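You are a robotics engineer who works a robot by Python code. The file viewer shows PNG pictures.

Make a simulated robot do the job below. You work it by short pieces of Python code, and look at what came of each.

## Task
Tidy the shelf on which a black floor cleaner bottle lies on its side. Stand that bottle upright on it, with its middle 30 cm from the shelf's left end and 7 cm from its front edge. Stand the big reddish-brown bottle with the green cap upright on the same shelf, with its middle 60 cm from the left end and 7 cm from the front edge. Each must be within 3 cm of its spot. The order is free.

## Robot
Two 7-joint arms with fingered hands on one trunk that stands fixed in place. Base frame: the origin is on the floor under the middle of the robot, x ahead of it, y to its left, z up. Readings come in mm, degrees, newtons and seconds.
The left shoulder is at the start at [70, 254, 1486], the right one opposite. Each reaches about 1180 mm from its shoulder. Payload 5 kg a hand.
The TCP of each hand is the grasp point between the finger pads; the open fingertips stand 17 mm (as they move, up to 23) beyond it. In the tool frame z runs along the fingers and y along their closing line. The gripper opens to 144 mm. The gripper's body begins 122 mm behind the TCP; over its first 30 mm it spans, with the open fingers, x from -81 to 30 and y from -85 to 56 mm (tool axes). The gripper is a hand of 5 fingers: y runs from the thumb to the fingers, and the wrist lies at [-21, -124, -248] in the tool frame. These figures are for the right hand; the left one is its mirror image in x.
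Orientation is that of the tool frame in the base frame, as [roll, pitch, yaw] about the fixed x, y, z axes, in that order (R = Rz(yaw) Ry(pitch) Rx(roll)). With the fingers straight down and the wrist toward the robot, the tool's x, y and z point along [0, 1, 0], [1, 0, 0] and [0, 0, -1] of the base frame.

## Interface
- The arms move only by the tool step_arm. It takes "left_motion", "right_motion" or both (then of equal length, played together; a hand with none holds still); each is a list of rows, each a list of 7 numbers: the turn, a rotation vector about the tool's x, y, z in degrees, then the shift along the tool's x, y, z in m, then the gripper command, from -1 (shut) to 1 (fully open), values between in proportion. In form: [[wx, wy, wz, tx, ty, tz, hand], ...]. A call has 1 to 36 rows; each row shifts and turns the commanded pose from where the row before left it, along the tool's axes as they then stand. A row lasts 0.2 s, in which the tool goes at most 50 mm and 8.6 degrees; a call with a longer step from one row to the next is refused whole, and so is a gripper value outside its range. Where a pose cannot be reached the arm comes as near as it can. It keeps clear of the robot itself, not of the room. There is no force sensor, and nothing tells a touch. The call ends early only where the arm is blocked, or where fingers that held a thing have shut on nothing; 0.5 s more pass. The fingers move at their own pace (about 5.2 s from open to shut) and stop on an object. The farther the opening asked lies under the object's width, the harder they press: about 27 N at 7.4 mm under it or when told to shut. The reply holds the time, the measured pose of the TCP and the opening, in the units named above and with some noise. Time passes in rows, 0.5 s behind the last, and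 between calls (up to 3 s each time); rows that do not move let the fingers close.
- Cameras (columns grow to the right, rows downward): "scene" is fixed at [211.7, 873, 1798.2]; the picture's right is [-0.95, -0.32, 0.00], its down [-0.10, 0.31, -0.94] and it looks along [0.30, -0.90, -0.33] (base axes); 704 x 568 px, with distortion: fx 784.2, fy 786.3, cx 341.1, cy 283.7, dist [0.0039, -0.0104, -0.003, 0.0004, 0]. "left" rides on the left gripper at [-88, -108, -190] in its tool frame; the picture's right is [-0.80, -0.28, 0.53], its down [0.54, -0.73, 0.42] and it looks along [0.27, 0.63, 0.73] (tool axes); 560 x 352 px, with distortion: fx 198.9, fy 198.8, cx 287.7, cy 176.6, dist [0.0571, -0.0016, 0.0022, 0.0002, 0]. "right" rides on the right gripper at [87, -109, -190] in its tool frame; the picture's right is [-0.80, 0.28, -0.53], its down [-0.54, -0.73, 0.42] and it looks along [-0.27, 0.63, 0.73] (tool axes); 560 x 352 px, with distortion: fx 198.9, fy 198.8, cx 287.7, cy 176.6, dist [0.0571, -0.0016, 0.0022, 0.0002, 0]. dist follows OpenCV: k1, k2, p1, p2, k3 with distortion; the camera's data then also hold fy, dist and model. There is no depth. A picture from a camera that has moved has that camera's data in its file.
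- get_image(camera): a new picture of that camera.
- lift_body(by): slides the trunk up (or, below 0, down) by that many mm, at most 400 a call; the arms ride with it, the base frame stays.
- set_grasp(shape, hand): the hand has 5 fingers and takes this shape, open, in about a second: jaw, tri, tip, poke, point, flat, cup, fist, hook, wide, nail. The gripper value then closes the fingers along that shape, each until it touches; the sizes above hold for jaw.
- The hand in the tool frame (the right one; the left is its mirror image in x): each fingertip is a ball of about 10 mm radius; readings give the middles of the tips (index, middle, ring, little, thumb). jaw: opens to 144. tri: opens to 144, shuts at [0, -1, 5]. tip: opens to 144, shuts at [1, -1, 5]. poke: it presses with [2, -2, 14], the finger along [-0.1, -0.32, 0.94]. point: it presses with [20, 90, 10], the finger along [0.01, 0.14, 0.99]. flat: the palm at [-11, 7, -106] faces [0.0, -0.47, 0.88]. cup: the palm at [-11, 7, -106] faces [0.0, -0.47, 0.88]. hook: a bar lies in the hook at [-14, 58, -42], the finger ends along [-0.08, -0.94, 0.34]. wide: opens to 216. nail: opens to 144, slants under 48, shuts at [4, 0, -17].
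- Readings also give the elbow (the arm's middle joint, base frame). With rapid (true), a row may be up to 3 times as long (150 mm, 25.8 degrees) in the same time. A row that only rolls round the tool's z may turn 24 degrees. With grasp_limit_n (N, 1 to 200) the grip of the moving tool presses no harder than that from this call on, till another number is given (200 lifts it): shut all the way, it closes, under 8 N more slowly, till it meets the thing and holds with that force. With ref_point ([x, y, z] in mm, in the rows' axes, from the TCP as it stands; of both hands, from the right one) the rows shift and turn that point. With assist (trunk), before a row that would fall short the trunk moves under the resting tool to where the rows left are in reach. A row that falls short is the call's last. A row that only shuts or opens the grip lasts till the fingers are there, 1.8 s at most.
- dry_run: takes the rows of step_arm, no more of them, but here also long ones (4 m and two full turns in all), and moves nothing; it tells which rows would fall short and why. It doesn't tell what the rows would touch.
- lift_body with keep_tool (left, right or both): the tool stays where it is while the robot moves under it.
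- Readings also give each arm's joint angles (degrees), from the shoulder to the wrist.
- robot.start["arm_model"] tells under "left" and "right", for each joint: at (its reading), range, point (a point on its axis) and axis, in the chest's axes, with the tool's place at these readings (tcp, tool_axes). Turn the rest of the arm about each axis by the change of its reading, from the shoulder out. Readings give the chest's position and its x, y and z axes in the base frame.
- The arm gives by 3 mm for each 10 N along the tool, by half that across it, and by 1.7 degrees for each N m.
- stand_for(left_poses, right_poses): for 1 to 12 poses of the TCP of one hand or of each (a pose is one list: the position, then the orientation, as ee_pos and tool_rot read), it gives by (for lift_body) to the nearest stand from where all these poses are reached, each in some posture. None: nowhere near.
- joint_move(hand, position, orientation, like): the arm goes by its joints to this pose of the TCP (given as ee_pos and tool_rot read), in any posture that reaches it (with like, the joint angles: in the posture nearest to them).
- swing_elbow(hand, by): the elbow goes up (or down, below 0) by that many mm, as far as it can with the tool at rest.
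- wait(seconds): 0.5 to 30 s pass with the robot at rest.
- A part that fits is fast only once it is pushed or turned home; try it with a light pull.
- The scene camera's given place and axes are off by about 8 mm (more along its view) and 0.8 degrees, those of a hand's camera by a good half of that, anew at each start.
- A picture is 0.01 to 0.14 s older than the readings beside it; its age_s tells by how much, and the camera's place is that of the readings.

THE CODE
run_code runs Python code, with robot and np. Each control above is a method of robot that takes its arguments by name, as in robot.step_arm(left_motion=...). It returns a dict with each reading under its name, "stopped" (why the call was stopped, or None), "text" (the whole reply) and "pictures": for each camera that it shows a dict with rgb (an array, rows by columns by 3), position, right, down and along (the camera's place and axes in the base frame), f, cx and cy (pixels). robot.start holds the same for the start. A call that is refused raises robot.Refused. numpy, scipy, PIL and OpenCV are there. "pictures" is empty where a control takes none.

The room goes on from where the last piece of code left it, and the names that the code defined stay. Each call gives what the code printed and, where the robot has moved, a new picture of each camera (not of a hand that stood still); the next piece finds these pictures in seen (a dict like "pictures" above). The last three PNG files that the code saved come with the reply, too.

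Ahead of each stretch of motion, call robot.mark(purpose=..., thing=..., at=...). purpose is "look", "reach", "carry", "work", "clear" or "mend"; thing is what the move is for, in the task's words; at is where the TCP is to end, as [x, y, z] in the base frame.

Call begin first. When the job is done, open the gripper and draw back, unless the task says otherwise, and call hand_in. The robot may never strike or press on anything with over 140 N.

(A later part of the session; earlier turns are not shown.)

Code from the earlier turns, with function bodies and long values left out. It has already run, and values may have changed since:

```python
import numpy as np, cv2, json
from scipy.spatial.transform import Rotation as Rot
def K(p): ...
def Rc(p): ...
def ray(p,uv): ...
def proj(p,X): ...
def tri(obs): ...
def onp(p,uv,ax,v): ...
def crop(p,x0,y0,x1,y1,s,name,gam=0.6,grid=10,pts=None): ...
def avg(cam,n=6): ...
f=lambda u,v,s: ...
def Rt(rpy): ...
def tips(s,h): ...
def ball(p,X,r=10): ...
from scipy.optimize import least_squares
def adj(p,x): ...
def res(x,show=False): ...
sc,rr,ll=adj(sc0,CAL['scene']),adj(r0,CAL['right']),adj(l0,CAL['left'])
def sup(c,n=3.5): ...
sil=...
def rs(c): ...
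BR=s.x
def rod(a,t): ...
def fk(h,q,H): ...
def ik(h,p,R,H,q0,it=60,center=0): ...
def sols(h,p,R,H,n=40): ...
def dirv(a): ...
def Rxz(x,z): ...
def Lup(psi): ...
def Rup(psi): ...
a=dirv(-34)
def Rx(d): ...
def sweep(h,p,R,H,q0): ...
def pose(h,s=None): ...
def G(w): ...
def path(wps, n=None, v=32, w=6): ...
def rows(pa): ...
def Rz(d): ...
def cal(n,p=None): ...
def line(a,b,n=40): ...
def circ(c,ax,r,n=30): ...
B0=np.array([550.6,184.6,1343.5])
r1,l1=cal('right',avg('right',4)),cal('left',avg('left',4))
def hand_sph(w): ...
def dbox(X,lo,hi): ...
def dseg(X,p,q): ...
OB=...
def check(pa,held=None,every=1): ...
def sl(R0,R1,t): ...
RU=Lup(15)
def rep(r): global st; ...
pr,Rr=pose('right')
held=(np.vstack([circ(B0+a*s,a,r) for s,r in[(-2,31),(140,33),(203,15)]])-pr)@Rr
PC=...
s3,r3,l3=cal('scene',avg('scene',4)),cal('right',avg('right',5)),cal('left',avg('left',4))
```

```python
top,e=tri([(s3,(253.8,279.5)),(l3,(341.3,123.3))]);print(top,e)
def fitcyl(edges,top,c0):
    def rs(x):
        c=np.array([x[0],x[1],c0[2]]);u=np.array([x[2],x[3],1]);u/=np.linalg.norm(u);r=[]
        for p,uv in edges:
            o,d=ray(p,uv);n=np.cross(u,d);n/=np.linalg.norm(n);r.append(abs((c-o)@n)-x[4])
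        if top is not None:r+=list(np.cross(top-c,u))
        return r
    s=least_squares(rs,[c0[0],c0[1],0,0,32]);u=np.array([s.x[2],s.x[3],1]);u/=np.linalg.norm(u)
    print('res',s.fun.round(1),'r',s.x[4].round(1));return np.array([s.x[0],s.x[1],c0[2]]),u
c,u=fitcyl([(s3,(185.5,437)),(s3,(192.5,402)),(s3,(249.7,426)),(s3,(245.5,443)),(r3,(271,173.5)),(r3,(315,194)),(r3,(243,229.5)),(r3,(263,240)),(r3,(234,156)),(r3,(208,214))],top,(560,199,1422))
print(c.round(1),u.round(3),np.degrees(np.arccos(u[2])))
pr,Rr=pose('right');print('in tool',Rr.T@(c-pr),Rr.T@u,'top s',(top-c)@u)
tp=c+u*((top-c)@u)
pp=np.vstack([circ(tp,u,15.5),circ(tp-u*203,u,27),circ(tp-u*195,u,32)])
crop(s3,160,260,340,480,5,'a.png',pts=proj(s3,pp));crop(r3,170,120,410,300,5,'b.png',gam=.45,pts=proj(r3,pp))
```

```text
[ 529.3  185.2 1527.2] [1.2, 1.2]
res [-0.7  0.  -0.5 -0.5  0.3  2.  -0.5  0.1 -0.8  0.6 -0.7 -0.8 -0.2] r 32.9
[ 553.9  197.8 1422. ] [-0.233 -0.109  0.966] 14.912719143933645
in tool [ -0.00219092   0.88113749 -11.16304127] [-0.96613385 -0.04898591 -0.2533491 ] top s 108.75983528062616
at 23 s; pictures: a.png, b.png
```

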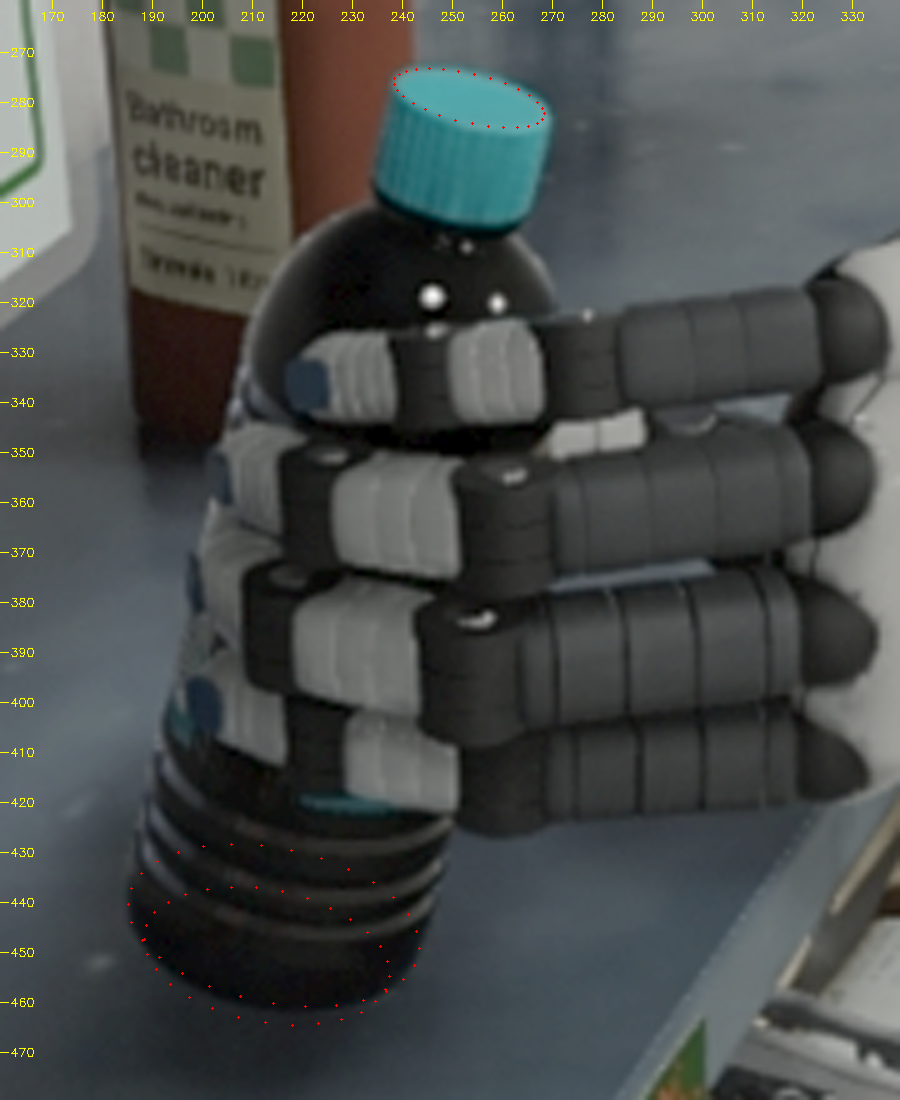

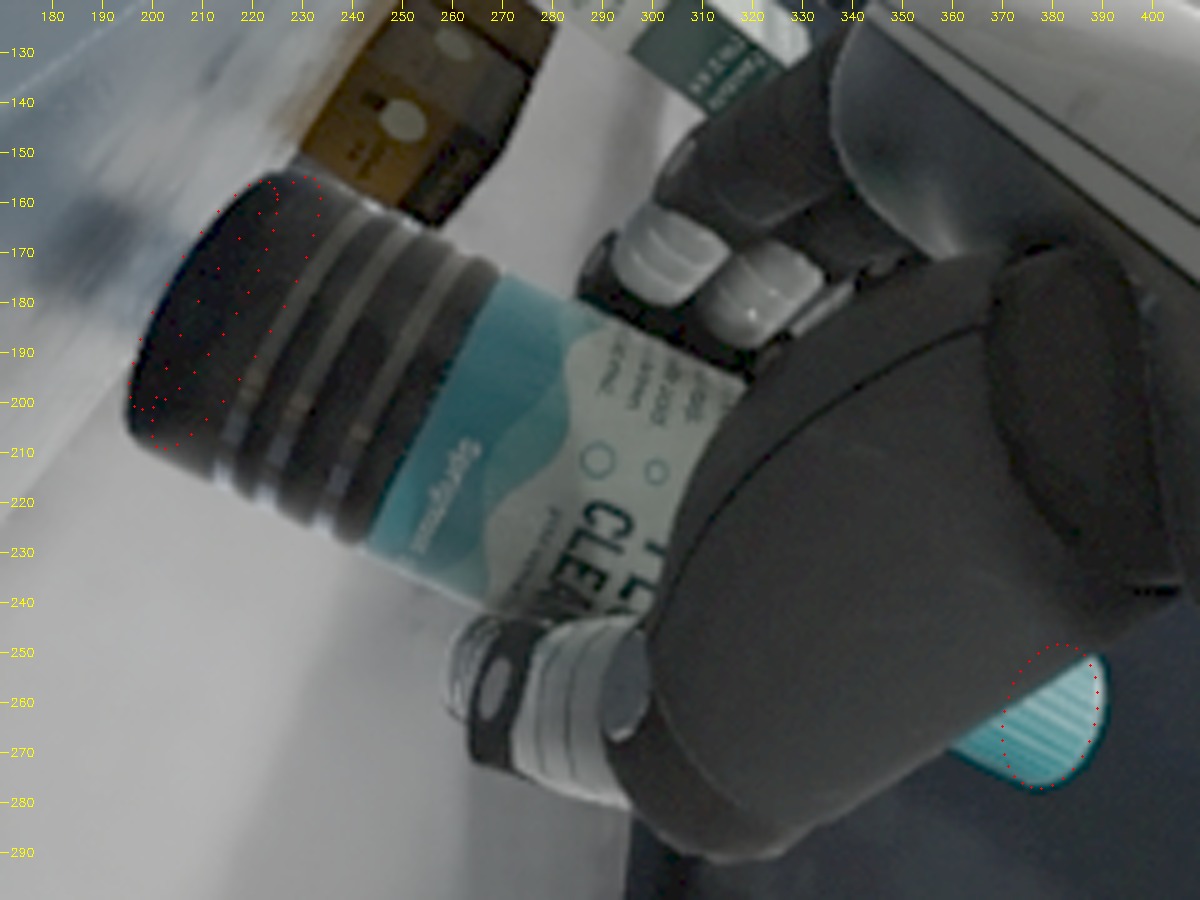

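```python
def align(u):
    v=np.cross(u,[0,0,1.]);return Rot.from_rotvec(v/np.linalg.norm(v)*np.arccos(u[2])).as_matrix()
base=tp-u*201.5;A=align(u);Rn=A@Rr;pn=np.array([564,199,1314.])+A@(pr-base)
held=(np.vstack([circ(base,u,29),circ(tp,u,16)])-pr)@Rr
PE=path([(pr,Rr,-1),(pn+[0,0,7],sl(Rr,Rn,.9),-1),(pn,Rn,-1)],v=7,w=4.5);check(PE,held=held)
robot.mark(purpose='carry',thing='black floor cleaner bottle',at=pn.round().tolist())
rep(robot.step_arm(right_motion=rows(PE)))
s4,r4,l4=cal('scene',avg('scene',3)),cal('right',avg('right',4)),cal('left',avg('left',3))
Z=[0,0,1.];pp=np.vstack([circ((564,199,1314+201.5),Z,15.5),circ((564,199,1314),Z,27),circ((564,199,1360),Z,32.9)])
crop(s4,160,260,340,490,5,'a.png',pts=proj(s4,pp));crop(r4,170,120,410,300,5,'b.png',gam=.45,pts=proj(r4,pp));crop(l4,280,80,440,240,5,'c.png',pts=proj(l4,pp))
```

```text
0 True [ 565.  200. 1422.] [139.  25. -90. 121.  44. -42.   7.] [ 363. -417. 1452.] {'shelf': 49, 'upper': 182, 'tag': 173, 'black': 35, 'brown': 236, 'lefthand': 119, 'held': [14, 235, 261]}
1 True [ 567.  200. 1421.] [140.  25. -91. 119.  48. -41.   5.] [ 356. -417. 1459.] {'shelf': 53, 'upper': 178, 'tag': 167, 'black': 35, 'brown': 235, 'lefthand': 115, 'held': [15, 237, 261]}
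2 True [ 570.  200. 1419.] [142.  24. -92. 117.  57. -38.   1.] [ 343. -414. 1470.] {'shelf': 60, 'upper': 169, 'tag': 155, 'black': 33, 'brown': 234, 'lefthand': 110, 'held': [14, 242, 259]}
3 True [ 573.  201. 1416.] [144.  24. -94. 115.  65. -36.  -4.] [ 333. -411. 1479.] {'shelf': 66, 'upper': 162, 'tag': 141, 'black': 30, 'brown': 233, 'lefthand': 108, 'held': [13, 247, 258]}
4 True [ 575.  201. 1411.] [145.  24. -95. 113.  71. -35.  -7.] [ 328. -408. 1483.] {'shelf': 70, 'upper': 156, 'tag': 133, 'black': 25, 'brown': 233, 'lefthand': 108, 'held': [10, 252, 258]}
5 True [ 575.  201. 1407.] [145.  23. -95. 113.  73. -35.  -9.] [ 328. -407. 1484.] {'shelf': 71, 'upper': 156, 'tag': 131, 'black': 21, 'brown': 233, 'lefthand': 110, 'held': [6, 256, 258]}
6 True [ 575.  201. 1404.] [145.  23. -95. 113.  74. -35.  -9.] [ 329. -407. 1484.] {'shelf': 70, 'upper': 157, 'tag': 132, 'black': 18, 'brown': 233, 'lefthand': 112, 'held': [4, 257, 258]}
stopped None
clock: 25.3
right_ee_pos: [573.9, 201.0, 1404.0]
right_tool_rot: [-169.2, 75.4, -154.2]
right_gripper_width: 52.0
right_shape: jaw
right_fingertips: [[8.5, 37.1, 6.1], [-16.6, 33.6, 6.7], [-38.9, 32.9, 0.2], [-60.8, 34.3, -18.3], [1.0, -39.3, 4.2]]
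right_joint angles: [145.3, 23.6, -94.8, 113.4, 72.7, -35.0, -8.1]
right_elbow: [325.1, -411.0, 1484.9]
right joints allow a turn about the tool's z of: [110.0, -180.0]
chest position: [4.7, 2.2, 1121.1]
at 25 s; pictures: scene, right, a.png, b.png, c.png
```

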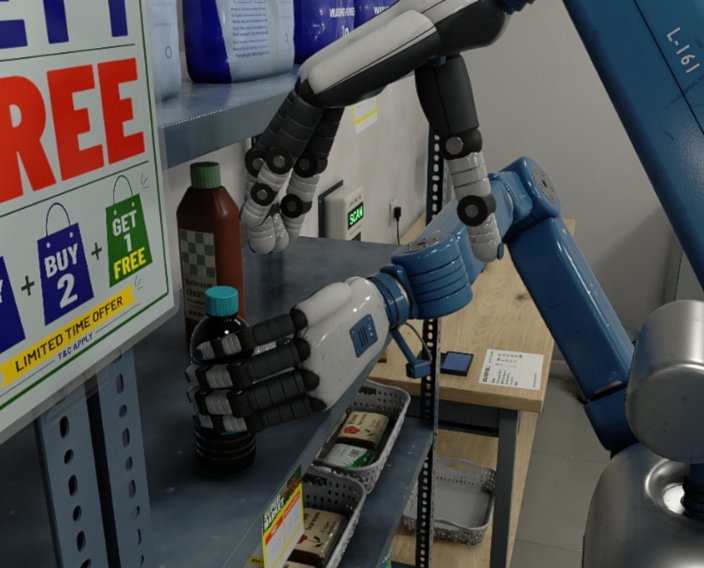

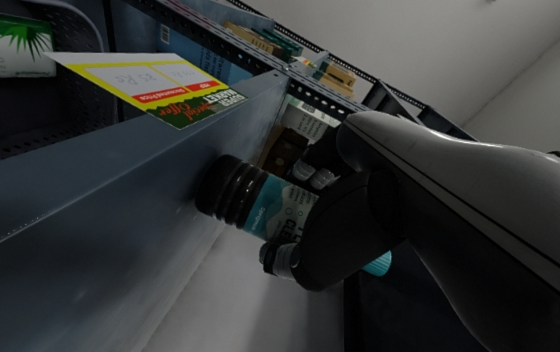

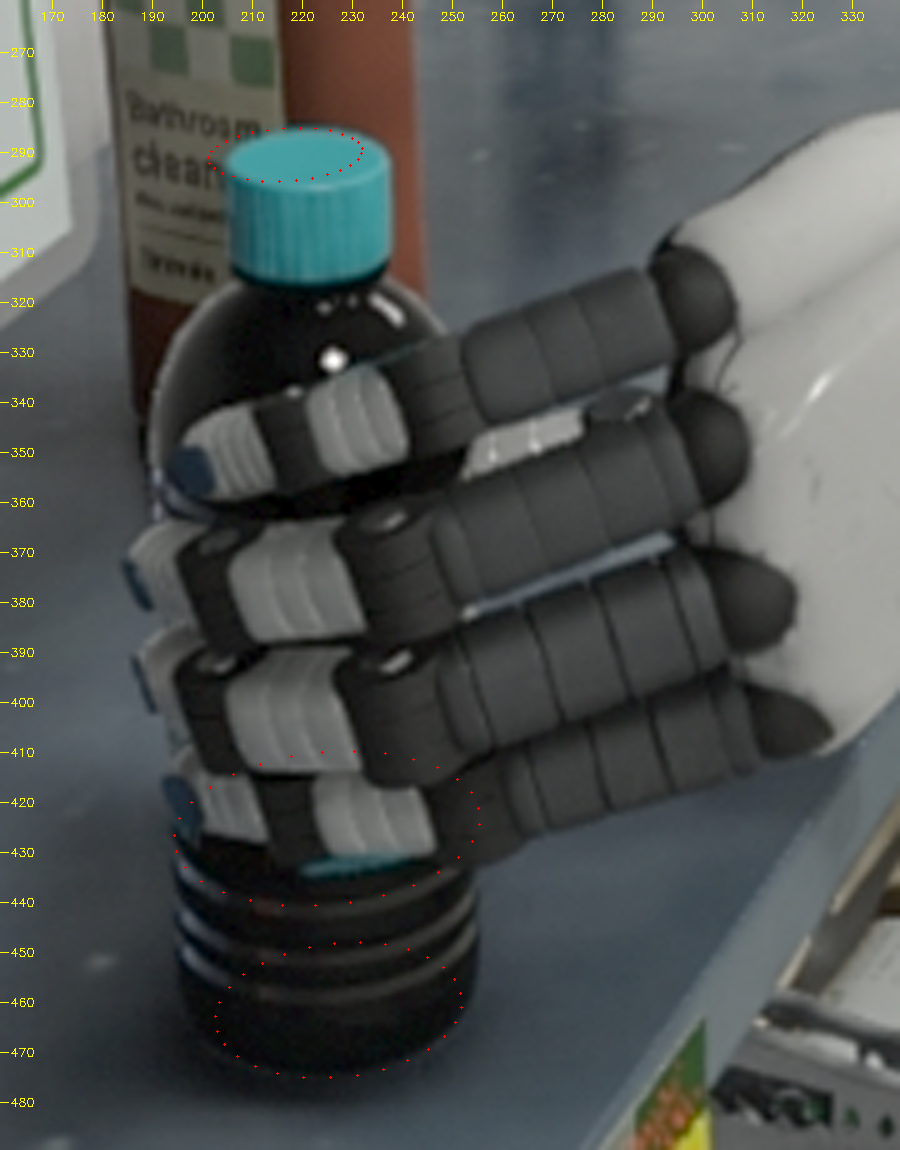

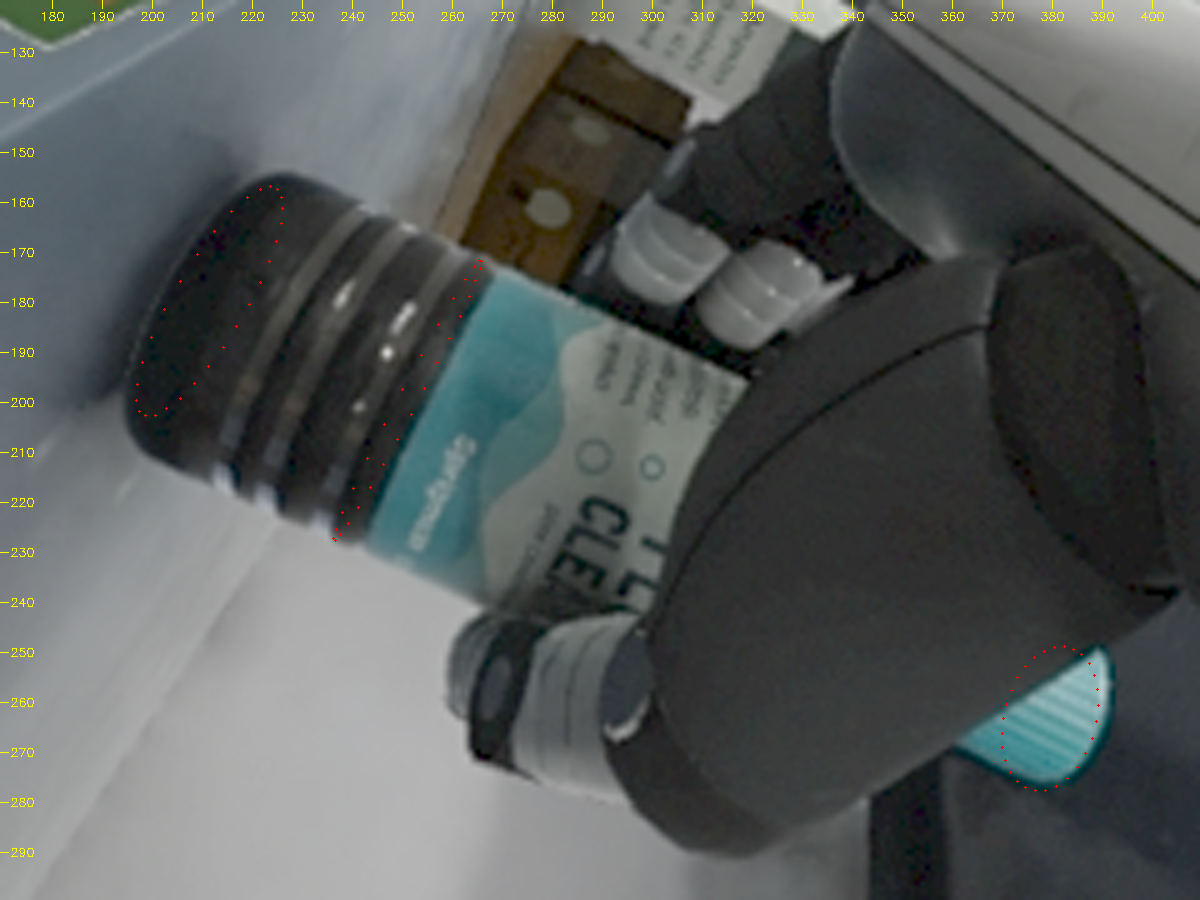

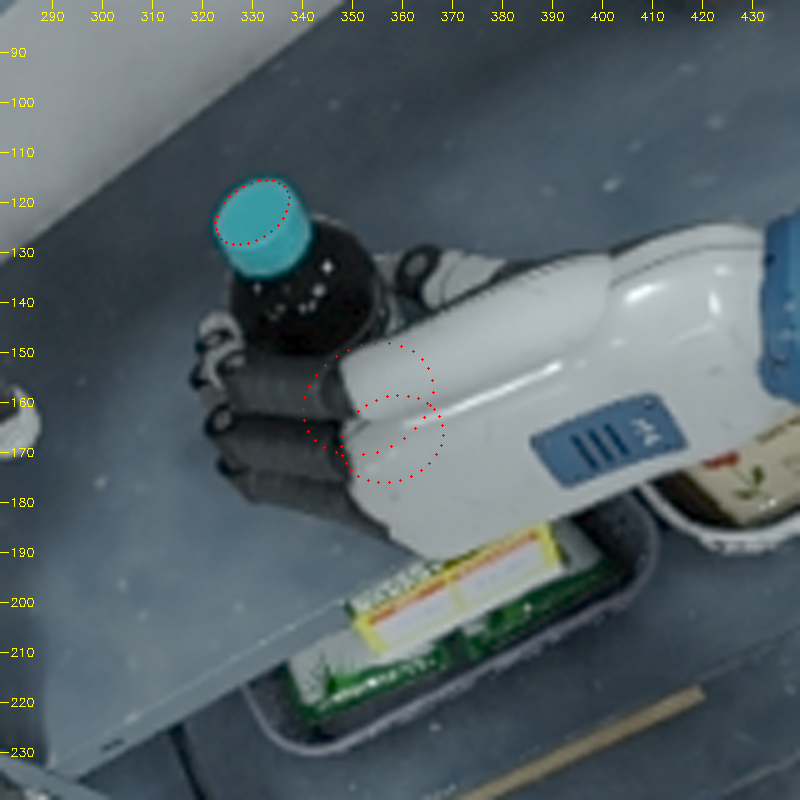

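```python
pr,Rr=pose('right');Rn=Rot.from_euler('y',1.0,degrees=True).as_matrix()@Rr;pn=pr+[1.5,0,-5]
robot.mark(purpose='carry',thing='black floor cleaner bottle',at=pn.round().tolist())
rep(robot.step_arm(right_motion=rows(path([(pr,Rr,-1),(pn,Rn,-1)],n=2))))
robot.mark(purpose='clear',thing='black floor cleaner bottle',at=pn.round().tolist())
rep(robot.step_arm(right_motion=[[0,0,0,0,0,0,G(116)]]))
```

```text
stopped None
clock: 26.2
right_ee_pos: [574.6, 203.5, 1399.2]
right_tool_rot: [-169.8, 74.3, -155.0]
right_gripper_width: 52.0
right_shape: jaw
right_fingertips: [[8.5, 37.1, 6.1], [-16.6, 33.6, 6.7], [-38.9, 32.9, 0.2], [-60.8, 34.3, -18.3], [1.0, -39.3, 4.2]]
right_joint angles: [145.1, 23.5, -94.9, 113.2, 74.1, -34.9, -9.0]
right_elbow: [325.8, -405.3, 1480.7]
right joints allow a turn about the tool's z of: [110.0, -180.0]
chest position: [4.7, 2.2, 1121.1]
stopped None
clock: 28.1
right_ee_pos: [574.4, 203.4, 1398.9]
right_tool_rot: [-169.8, 74.3, -154.9]
right_gripper_width: 117.1
right_shape: jaw
right_fingertips: [[9.5, 68.0, 6.1], [-15.9, 67.9, 5.4], [-39.3, 69.3, 1.1], [-60.1, 69.2, -20.4], [0.0, -70.5, 3.6]]
right_joint angles: [145.1, 23.5, -94.9, 113.1, 74.2, -34.9, -9.1]
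right_elbow: [325.8, -405.3, 1480.7]
right joints allow a turn about the tool's z of: [110.0, -180.0]
chest position: [4.4, 2.1, 1121.1]
at 28 s; pictures: scene, right
```

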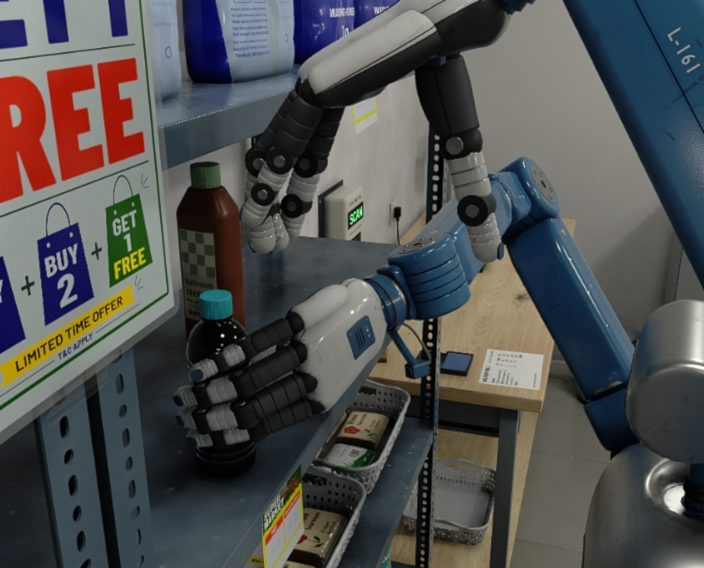

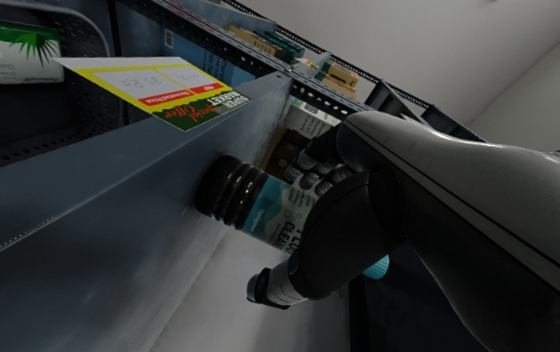

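```python
OB['black']=lambda X:dseg(X,(565,202,1310),(565,202,1490))-33
def Ry(d):return Rot.from_euler('y',d,degrees=True).as_matrix()
pr,Rr=pose('right');RB=Lup(-6)@Ry(10);print(RB.round(2))
pb=np.array([723,-95.5,1440.]);ppb=pb-dirv(-6)*90+[0,0,4];gb=G(116)
PD=path([(pr,Rr,gb),(pr-dirv(15)*70+[0,0,10],Rr,gb),((486,110,1425),sl(Rr,RB,.3),gb),((535,-48,1444),sl(Rr,RB,.75),gb),(ppb,RB,gb)],v=30)
check(PD);print(robot.dry_run(right_motion=rows(PD))['text'][:100])
```

```text
[[-0.17  0.1   0.98]
 [ 0.02  0.99 -0.1 ]
 [-0.98  0.   -0.17]]
0 True [ 574.  203. 1399.] [145.  23. -95. 113.  74. -35.  -9.] [ 331. -404. 1483.] {'shelf': 65, 'upper': 159, 'tag': 133, 'black': 23, 'brown': 208, 'lefthand': 114}
1 True [ 561.  203. 1400.] [146.  23. -94. 114.  74. -36.  -8.] [ 325. -406. 1486.] {'shelf': 66, 'upper': 164, 'tag': 140, 'black': 24, 'brown': 213, 'lefthand': 112}
2 True [ 535.  199. 1403.] [147.  24. -93. 116.  75. -37.  -6.] [ 313. -411. 1492.] {'shelf': 69, 'upper': 173, 'tag': 153, 'black': 26, 'brown': 222, 'lefthand': 111}
3 True [ 512.  189. 1407.] [149.  25. -92. 118.  77. -38.  -5.] [ 300. -421. 1496.] {'shelf': 73, 'upper': 179, 'tag': 167, 'black': 40, 'brown': 228, 'lefthand': 115}
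4 True [ 500.  175. 1412.] [150.  27. -91. 120.  78. -39.  -5.] [ 289. -434. 1497.] {'shelf': 78, 'upper': 182, 'tag': 173, 'black': 40, 'brown': 226, 'lefthand': 117}
5 True [ 491.  148. 1418.] [152.  29. -91. 122.  79. -41.  -4.] [ 272. -453. 1496.] {'shelf': 85, 'upper': 184, 'tag': 183, 'black': 36, 'brown': 215, 'lefthand': 121}
6 True [ 486.  118. 1424.] [154.  32. -91. 124.  79. -44.  -4.] [ 256. -473. 1493.] {'shelf': 91, 'upper': 182, 'tag': 183, 'black': 38, 'brown': 204, 'lefthand': 132}
7 True [ 487.   90. 1428.] [155.  35. -92. 125.  80. -45.  -4.] [ 245. -493. 1485.] {'shelf': 95, 'upper': 178, 'tag': 177, 'black': 44, 'brown': 192, 'lefthand': 146}
8 True [ 491.   61. 1432.] [156.  38. -92. 126.  81. -46.  -6.] [ 236. -515. 1475.] {'shelf': 100, 'upper': 172, 'tag': 163, 'black': 57, 'brown': 180, 'lefthand': 165}
9 True [ 498.   31. 1436.] [156.  41. -93. 127.  82. -47.  -8.] [ 229. -536. 1461.] {'shelf': 104, 'upper': 165, 'tag': 147, 'black': 76, 'brown': 168, 'lefthand': 187}
10 True [ 507.    3. 1440.] [156.  44. -93. 128.  83. -47. -11.] [ 223. -556. 1447.] {'shelf': 108, 'upper': 158, 'tag': 132, 'black': 97, 'brown': 159, 'lefthand': 210}
11 True [ 518.  -23. 1443.] [156.  47. -94. 128.  83. -48. -13.] [ 218. -571. 1434.] {'shelf': 111, 'upper': 151, 'tag': 121, 'black': 117, 'brown': 150, 'lefthand': 232}
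12 True [ 531.  -43. 1444.] [155.  49. -95. 128.  83. -48. -14.] [ 216. -582. 1424.] {'shelf': 112, 'upper': 145, 'tag': 111, 'black': 131, 'brown': 139, 'lefthand': 250}
13 True [ 545.  -57. 1444.] [155.  50. -96. 127.  81. -48. -15.] [ 217. -587. 1418.] {'shelf': 113, 'upper': 141, 'tag': 103, 'black': 140, 'brown': 126, 'lefthand': 265}
14 True [ 568.  -69. 1444.] [154.  50. -97. 126.  79. -48. -15.] [ 223. -590. 1412.] {'shelf': 113, 'upper': 137, 'tag': 95, 'black': 144, 'brown': 106, 'lefthand': 282}
15 True [ 596.  -79. 1444.] [152.  50. -98. 125.  77. -47. -16.] [ 232. -589. 1408.] {'shelf': 98, 'upper': 130, 'tag': 88, 'black': 149, 'brown': 79, 'lefthand': 299}
16 True [ 621.  -84. 1444.] [151.  49. -99. 123.  75. -47. -16.] [ 241. -586. 1407.] {'shelf': 80, 'upper': 128, 'tag': 86, 'black': 153, 'brown': 55, 'lefthand': 309}
17 True [ 633.  -86. 1444.] [ 150.   49. -100.  122.   73.  -46.  -16.] [ 246. -584. 1406.] {'shelf': 71, 'upper': 126, 'tag': 84, 'black': 155, 'brown': 45, 'lefthand': 313}
every row is in reach
right fingertips at the last pose, as now bent (base frame): [[645.0, -21.0, 1
at 28 s; pictures: scene
```

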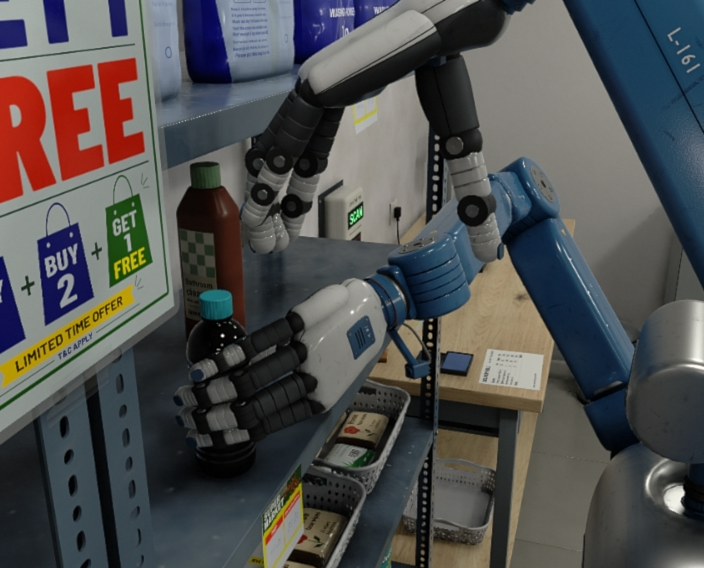

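```python
robot.mark(purpose='reach',thing='big reddish-brown bottle with the green cap',at=ppb.round().tolist())
rep(robot.step_arm(right_motion=rows(PD)))
s5,r5,l5=cal('scene',avg('scene',3)),cal('right',avg('right',4)),cal('left',avg('left',3))
bp=np.vstack([np.c_[sup(BR),np.full(120,z)] for z in(1312,1440,1505)])
crop(r5,170,100,410,320,5,'b.png',gam=.45,pts=proj(r5,bp))
pp=np.vstack([circ((564,199,1310+201.5),Z,15.5),circ((564,199,1310),Z,27),circ((564,199,1360),Z,32.9)])
crop(s5,160,150,340,490,4,'a.png',pts=proj(s5,np.vstack([pp,bp])))
```

```text
stopped None
clock: 32.6
right_ee_pos: [636.1, -89.4, 1443.3]
right_tool_rot: [178.5, 79.8, 172.2]
right_gripper_width: 117.1
right_shape: jaw
right_fingertips: [[9.5, 68.0, 6.1], [-15.9, 67.9, 5.4], [-39.3, 69.3, 1.1], [-58.8, 67.8, -20.7], [0.0, -70.5, 3.6]]
right_joint angles: [146.4, 49.4, -95.8, 121.8, 72.7, -48.6, -16.9]
right_elbow: [253.4, -586.6, 1394.0]
right joints allow a turn about the tool's z of: [110.0, -190.0]
chest position: [3.5, -0.0, 1121.0]
at 33 s; pictures: scene, right, b.png, a.png
```

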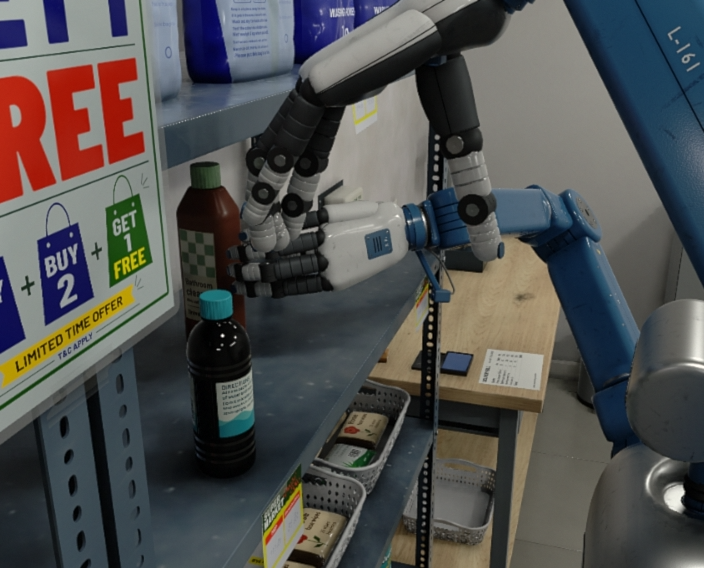

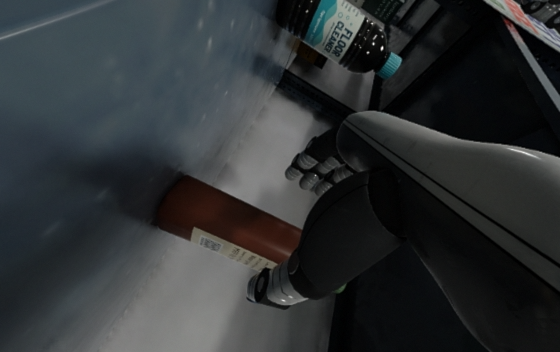

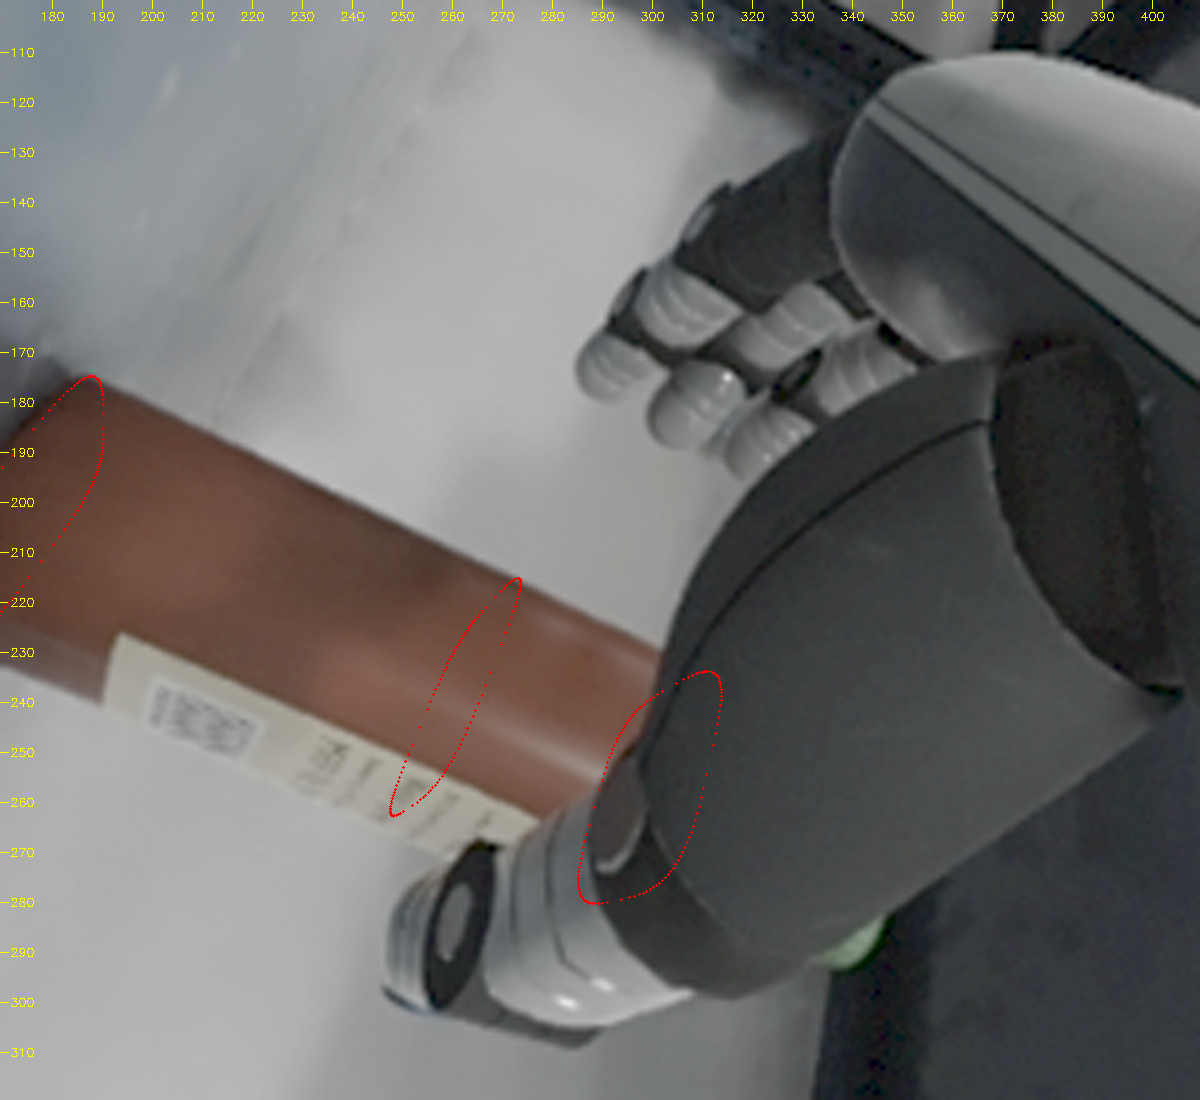

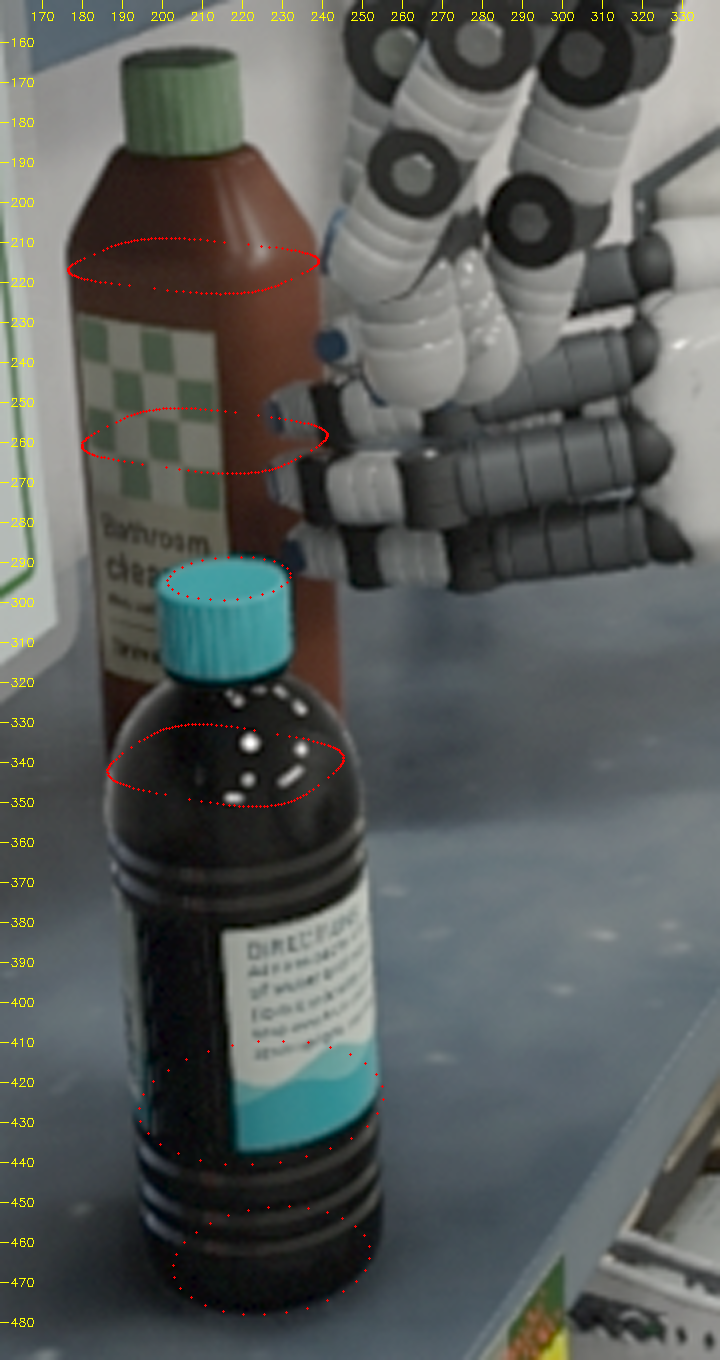

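```python
sil+=[(r5,(230,194.5),1),(r5,(280,219),1),(r5,(190,240),-1),(r5,(255,269),-1),(l1,(402.8,10),1),(l1,(406.8,58),1),(l1,(448,10),-1),(l1,(445,55),-1)]
s=least_squares(rs,BR);print(s.x.round(1),np.round(s.fun,1));BR=s.x
print('back label',onp(r5,(193.5,226),2,1357.2),onp(r5,(190,240),2,1357.2),'front label',tri([(sc,(219,323.7)),(l1,(417.5,66.5)),(ll,(375,113.5))]))
```

```text
[727.1 -96.7  41.4  32.6  -7. ] [ 0.9  0.8 -0.8 -1.   0.8  2.2 -1.8 -0.7  0.1  1.6 -1.7 -0.2  0.1  0.8 -0.1 -1.6 -0.2 -0.8  1.3  0.8  0.1  1.9 -0.4]
back label [ 670.9 -126.2 1357.2] [ 708.9 -135.4 1357.2] front label (array([ 701.3,  -60.6, 1357.6]), [0.9, 1.0, 0.2])
at 33 s; pictures: none, as the robot has not moved
```

```python
pr,Rr=pose('right');RB=Lup(-7)@Ry(10);pb=np.array([726,-96.5,1441.])
PF=path([(pr,Rr,gb),(pb,RB,G(94))],v=22);check(PF,every=2)
robot.mark(purpose='reach',thing='big reddish-brown bottle with the green cap',at=pb.round().tolist())
rep(robot.step_arm(right_motion=rows(PF)+[[0,0,0,0,0,0,-1]]))
```

```text
0 True [ 636.  -89. 1443.] [146.  49. -96. 122.  73. -49. -17.] [ 260. -586. 1394.] {'shelf': 69, 'upper': 125, 'tag': 83, 'black': 159, 'brown': 40, 'lefthand': 317}
2 True [ 656.  -91. 1443.] [145.  49. -97. 120.  72. -47. -18.] [ 268. -583. 1392.] {'shelf': 58, 'upper': 122, 'tag': 80, 'black': 166, 'brown': 27, 'lefthand': 324}
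4 True [ 689.  -94. 1442.] [143.  48. -98. 117.  71. -45. -20.] [ 282. -577. 1390.] {'shelf': 45, 'upper': 122, 'tag': 81, 'black': 181, 'brown': 17, 'lefthand': 339}
6 True [ 719.  -96. 1441.] [141.  47. -99. 114.  70. -44. -22.] [ 294. -571. 1387.] {'shelf': 43, 'upper': 122, 'tag': 86, 'black': 187, 'brown': 5, 'lefthand': 354}
7 True [ 726.  -96. 1441.] [141.  46. -99. 113.  70. -43. -22.] [ 297. -569. 1387.] {'shelf': 43, 'upper': 121, 'tag': 85, 'black': 189, 'brown': 5, 'lefthand': 358}
stopped None
clock: 36.8
right_ee_pos: [724.4, -95.2, 1439.7]
right_tool_rot: [-177.6, 80.0, 175.5]
right_gripper_width: 55.9
right_shape: jaw
right_fingertips: [[8.1, 37.5, 5.9], [-16.4, 37.0, 4.7], [-38.8, 36.6, 0.0], [-59.3, 36.2, -16.9], [-0.6, -43.1, 3.6]]
right_joint angles: [140.8, 46.5, -98.0, 113.1, 70.1, -43.8, -22.6]
right_elbow: [292.2, -569.8, 1387.9]
right joints allow a turn about the tool's z of: [120.0, -190.0]
chest position: [3.9, 0.2, 1120.9]
at 37 s; pictures: scene, right
```

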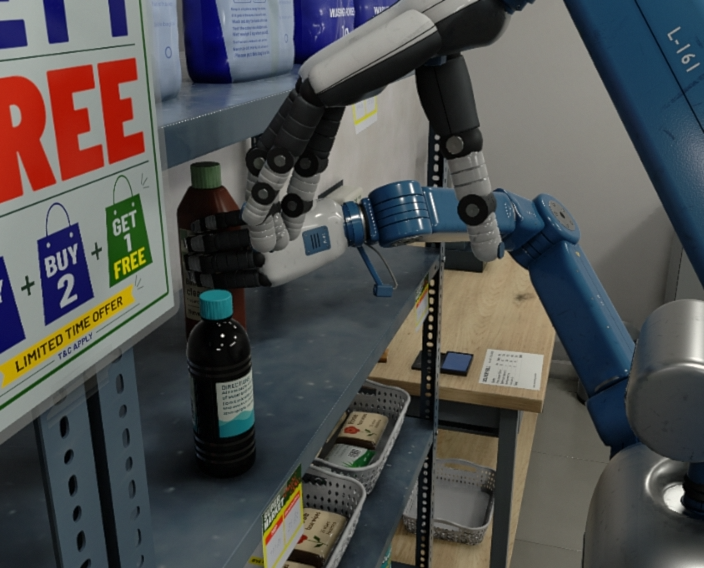

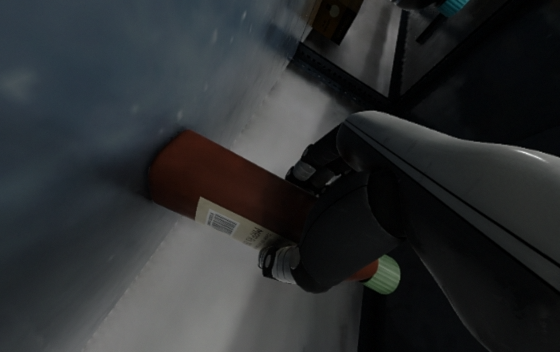

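```python
r6=cal('right',avg('right',3));s6=cal('scene',avg('scene',3))
pr,Rr=pose('right');pgrip,Rgrip=pr,Rr;bb=np.array([727,-96.7,1310.])
A=Rz(5);Rn=A@Rr;pn=np.array([564,-101,1310+15.])+A@(pr-bb)
PG=path([(pr,Rr,-1),(pr+[-5,0,18],Rr,-1),((pr+pn)/2+[0,0,15],sl(Rr,Rn,.5),-1),(pn,Rn,-1)],v=18);check(PG,every=3)
robot.mark(purpose='carry',thing='big reddish-brown bottle with the green cap',at=pn.round().tolist())
rep(robot.step_arm(right_motion=rows(PG)))
s7,r7,l7=cal('scene',avg('scene',3)),cal('right',avg('right',4)),cal('left',avg('left',3))
bp=np.vstack([np.c_[sup(BR),np.full(120,z)] for z in(1312,1440,1505)]+[circ((727,-96.7,1578.8),Z,18.5)])
pr,Rr=pose('right');bq=pr+(bp-pgrip)@Rgrip@Rr.T
crop(r7,120,100,420,320,4,'b.png',gam=.45,pts=proj(r7,bq));crop(s7,240,130,400,390,4,'a.png',pts=proj(s7,bq));crop(l7,400,0,560,170,5,'c.png',pts=proj(l7,bq))
```

```text
0 True [ 724.  -95. 1440.] [141.  46. -98. 113.  70. -44. -23.] [ 299. -569. 1386.] {'shelf': 42, 'upper': 121, 'tag': 85, 'black': 188, 'brown': -12, 'lefthand': 356}
3 True [ 707.  -95. 1460.] [142.  47. -97. 113.  74. -45. -24.] [ 289. -569. 1393.] {'shelf': 62, 'upper': 104, 'tag': 67, 'black': 185, 'brown': -4, 'lefthand': 344}
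6 True [ 650.  -97. 1462.] [146.  50. -95. 118.  77. -47. -24.] [ 263. -589. 1389.] {'shelf': 77, 'upper': 104, 'tag': 61, 'black': 188, 'brown': 12, 'lefthand': 325}
9 True [ 599.  -99. 1460.] [148.  53. -93. 123.  81. -48. -23.] [ 240. -604. 1384.] {'shelf': 104, 'upper': 115, 'tag': 72, 'black': 198, 'brown': 64, 'lefthand': 317}
12 True [ 561. -100. 1455.] [150.  55. -92. 126.  83. -49. -22.] [ 224. -615. 1379.] {'shelf': 124, 'upper': 128, 'tag': 86, 'black': 205, 'brown': 102, 'lefthand': 317}
stopped None
clock: 40.4
right_ee_pos: [559.8, -100.1, 1455.5]
right_tool_rot: [179.7, 80.2, 177.9]
right_gripper_width: 54.3
right_shape: jaw
right_fingertips: [[8.7, 38.1, 5.6], [-14.5, 36.2, 5.9], [-38.6, 36.3, 0.0], [-58.7, 35.2, -16.8], [0.7, -43.5, 4.1]]
right_joint angles: [151.0, 54.9, -92.5, 126.9, 82.3, -48.7, -21.4]
right_elbow: [217.2, -615.8, 1381.4]
right joints allow a turn about the tool's z of: [150.0, -180.0]
chest position: [3.8, -0.2, 1121.4]
at 40 s; pictures: scene, right, b.png, a.png, c.png
```

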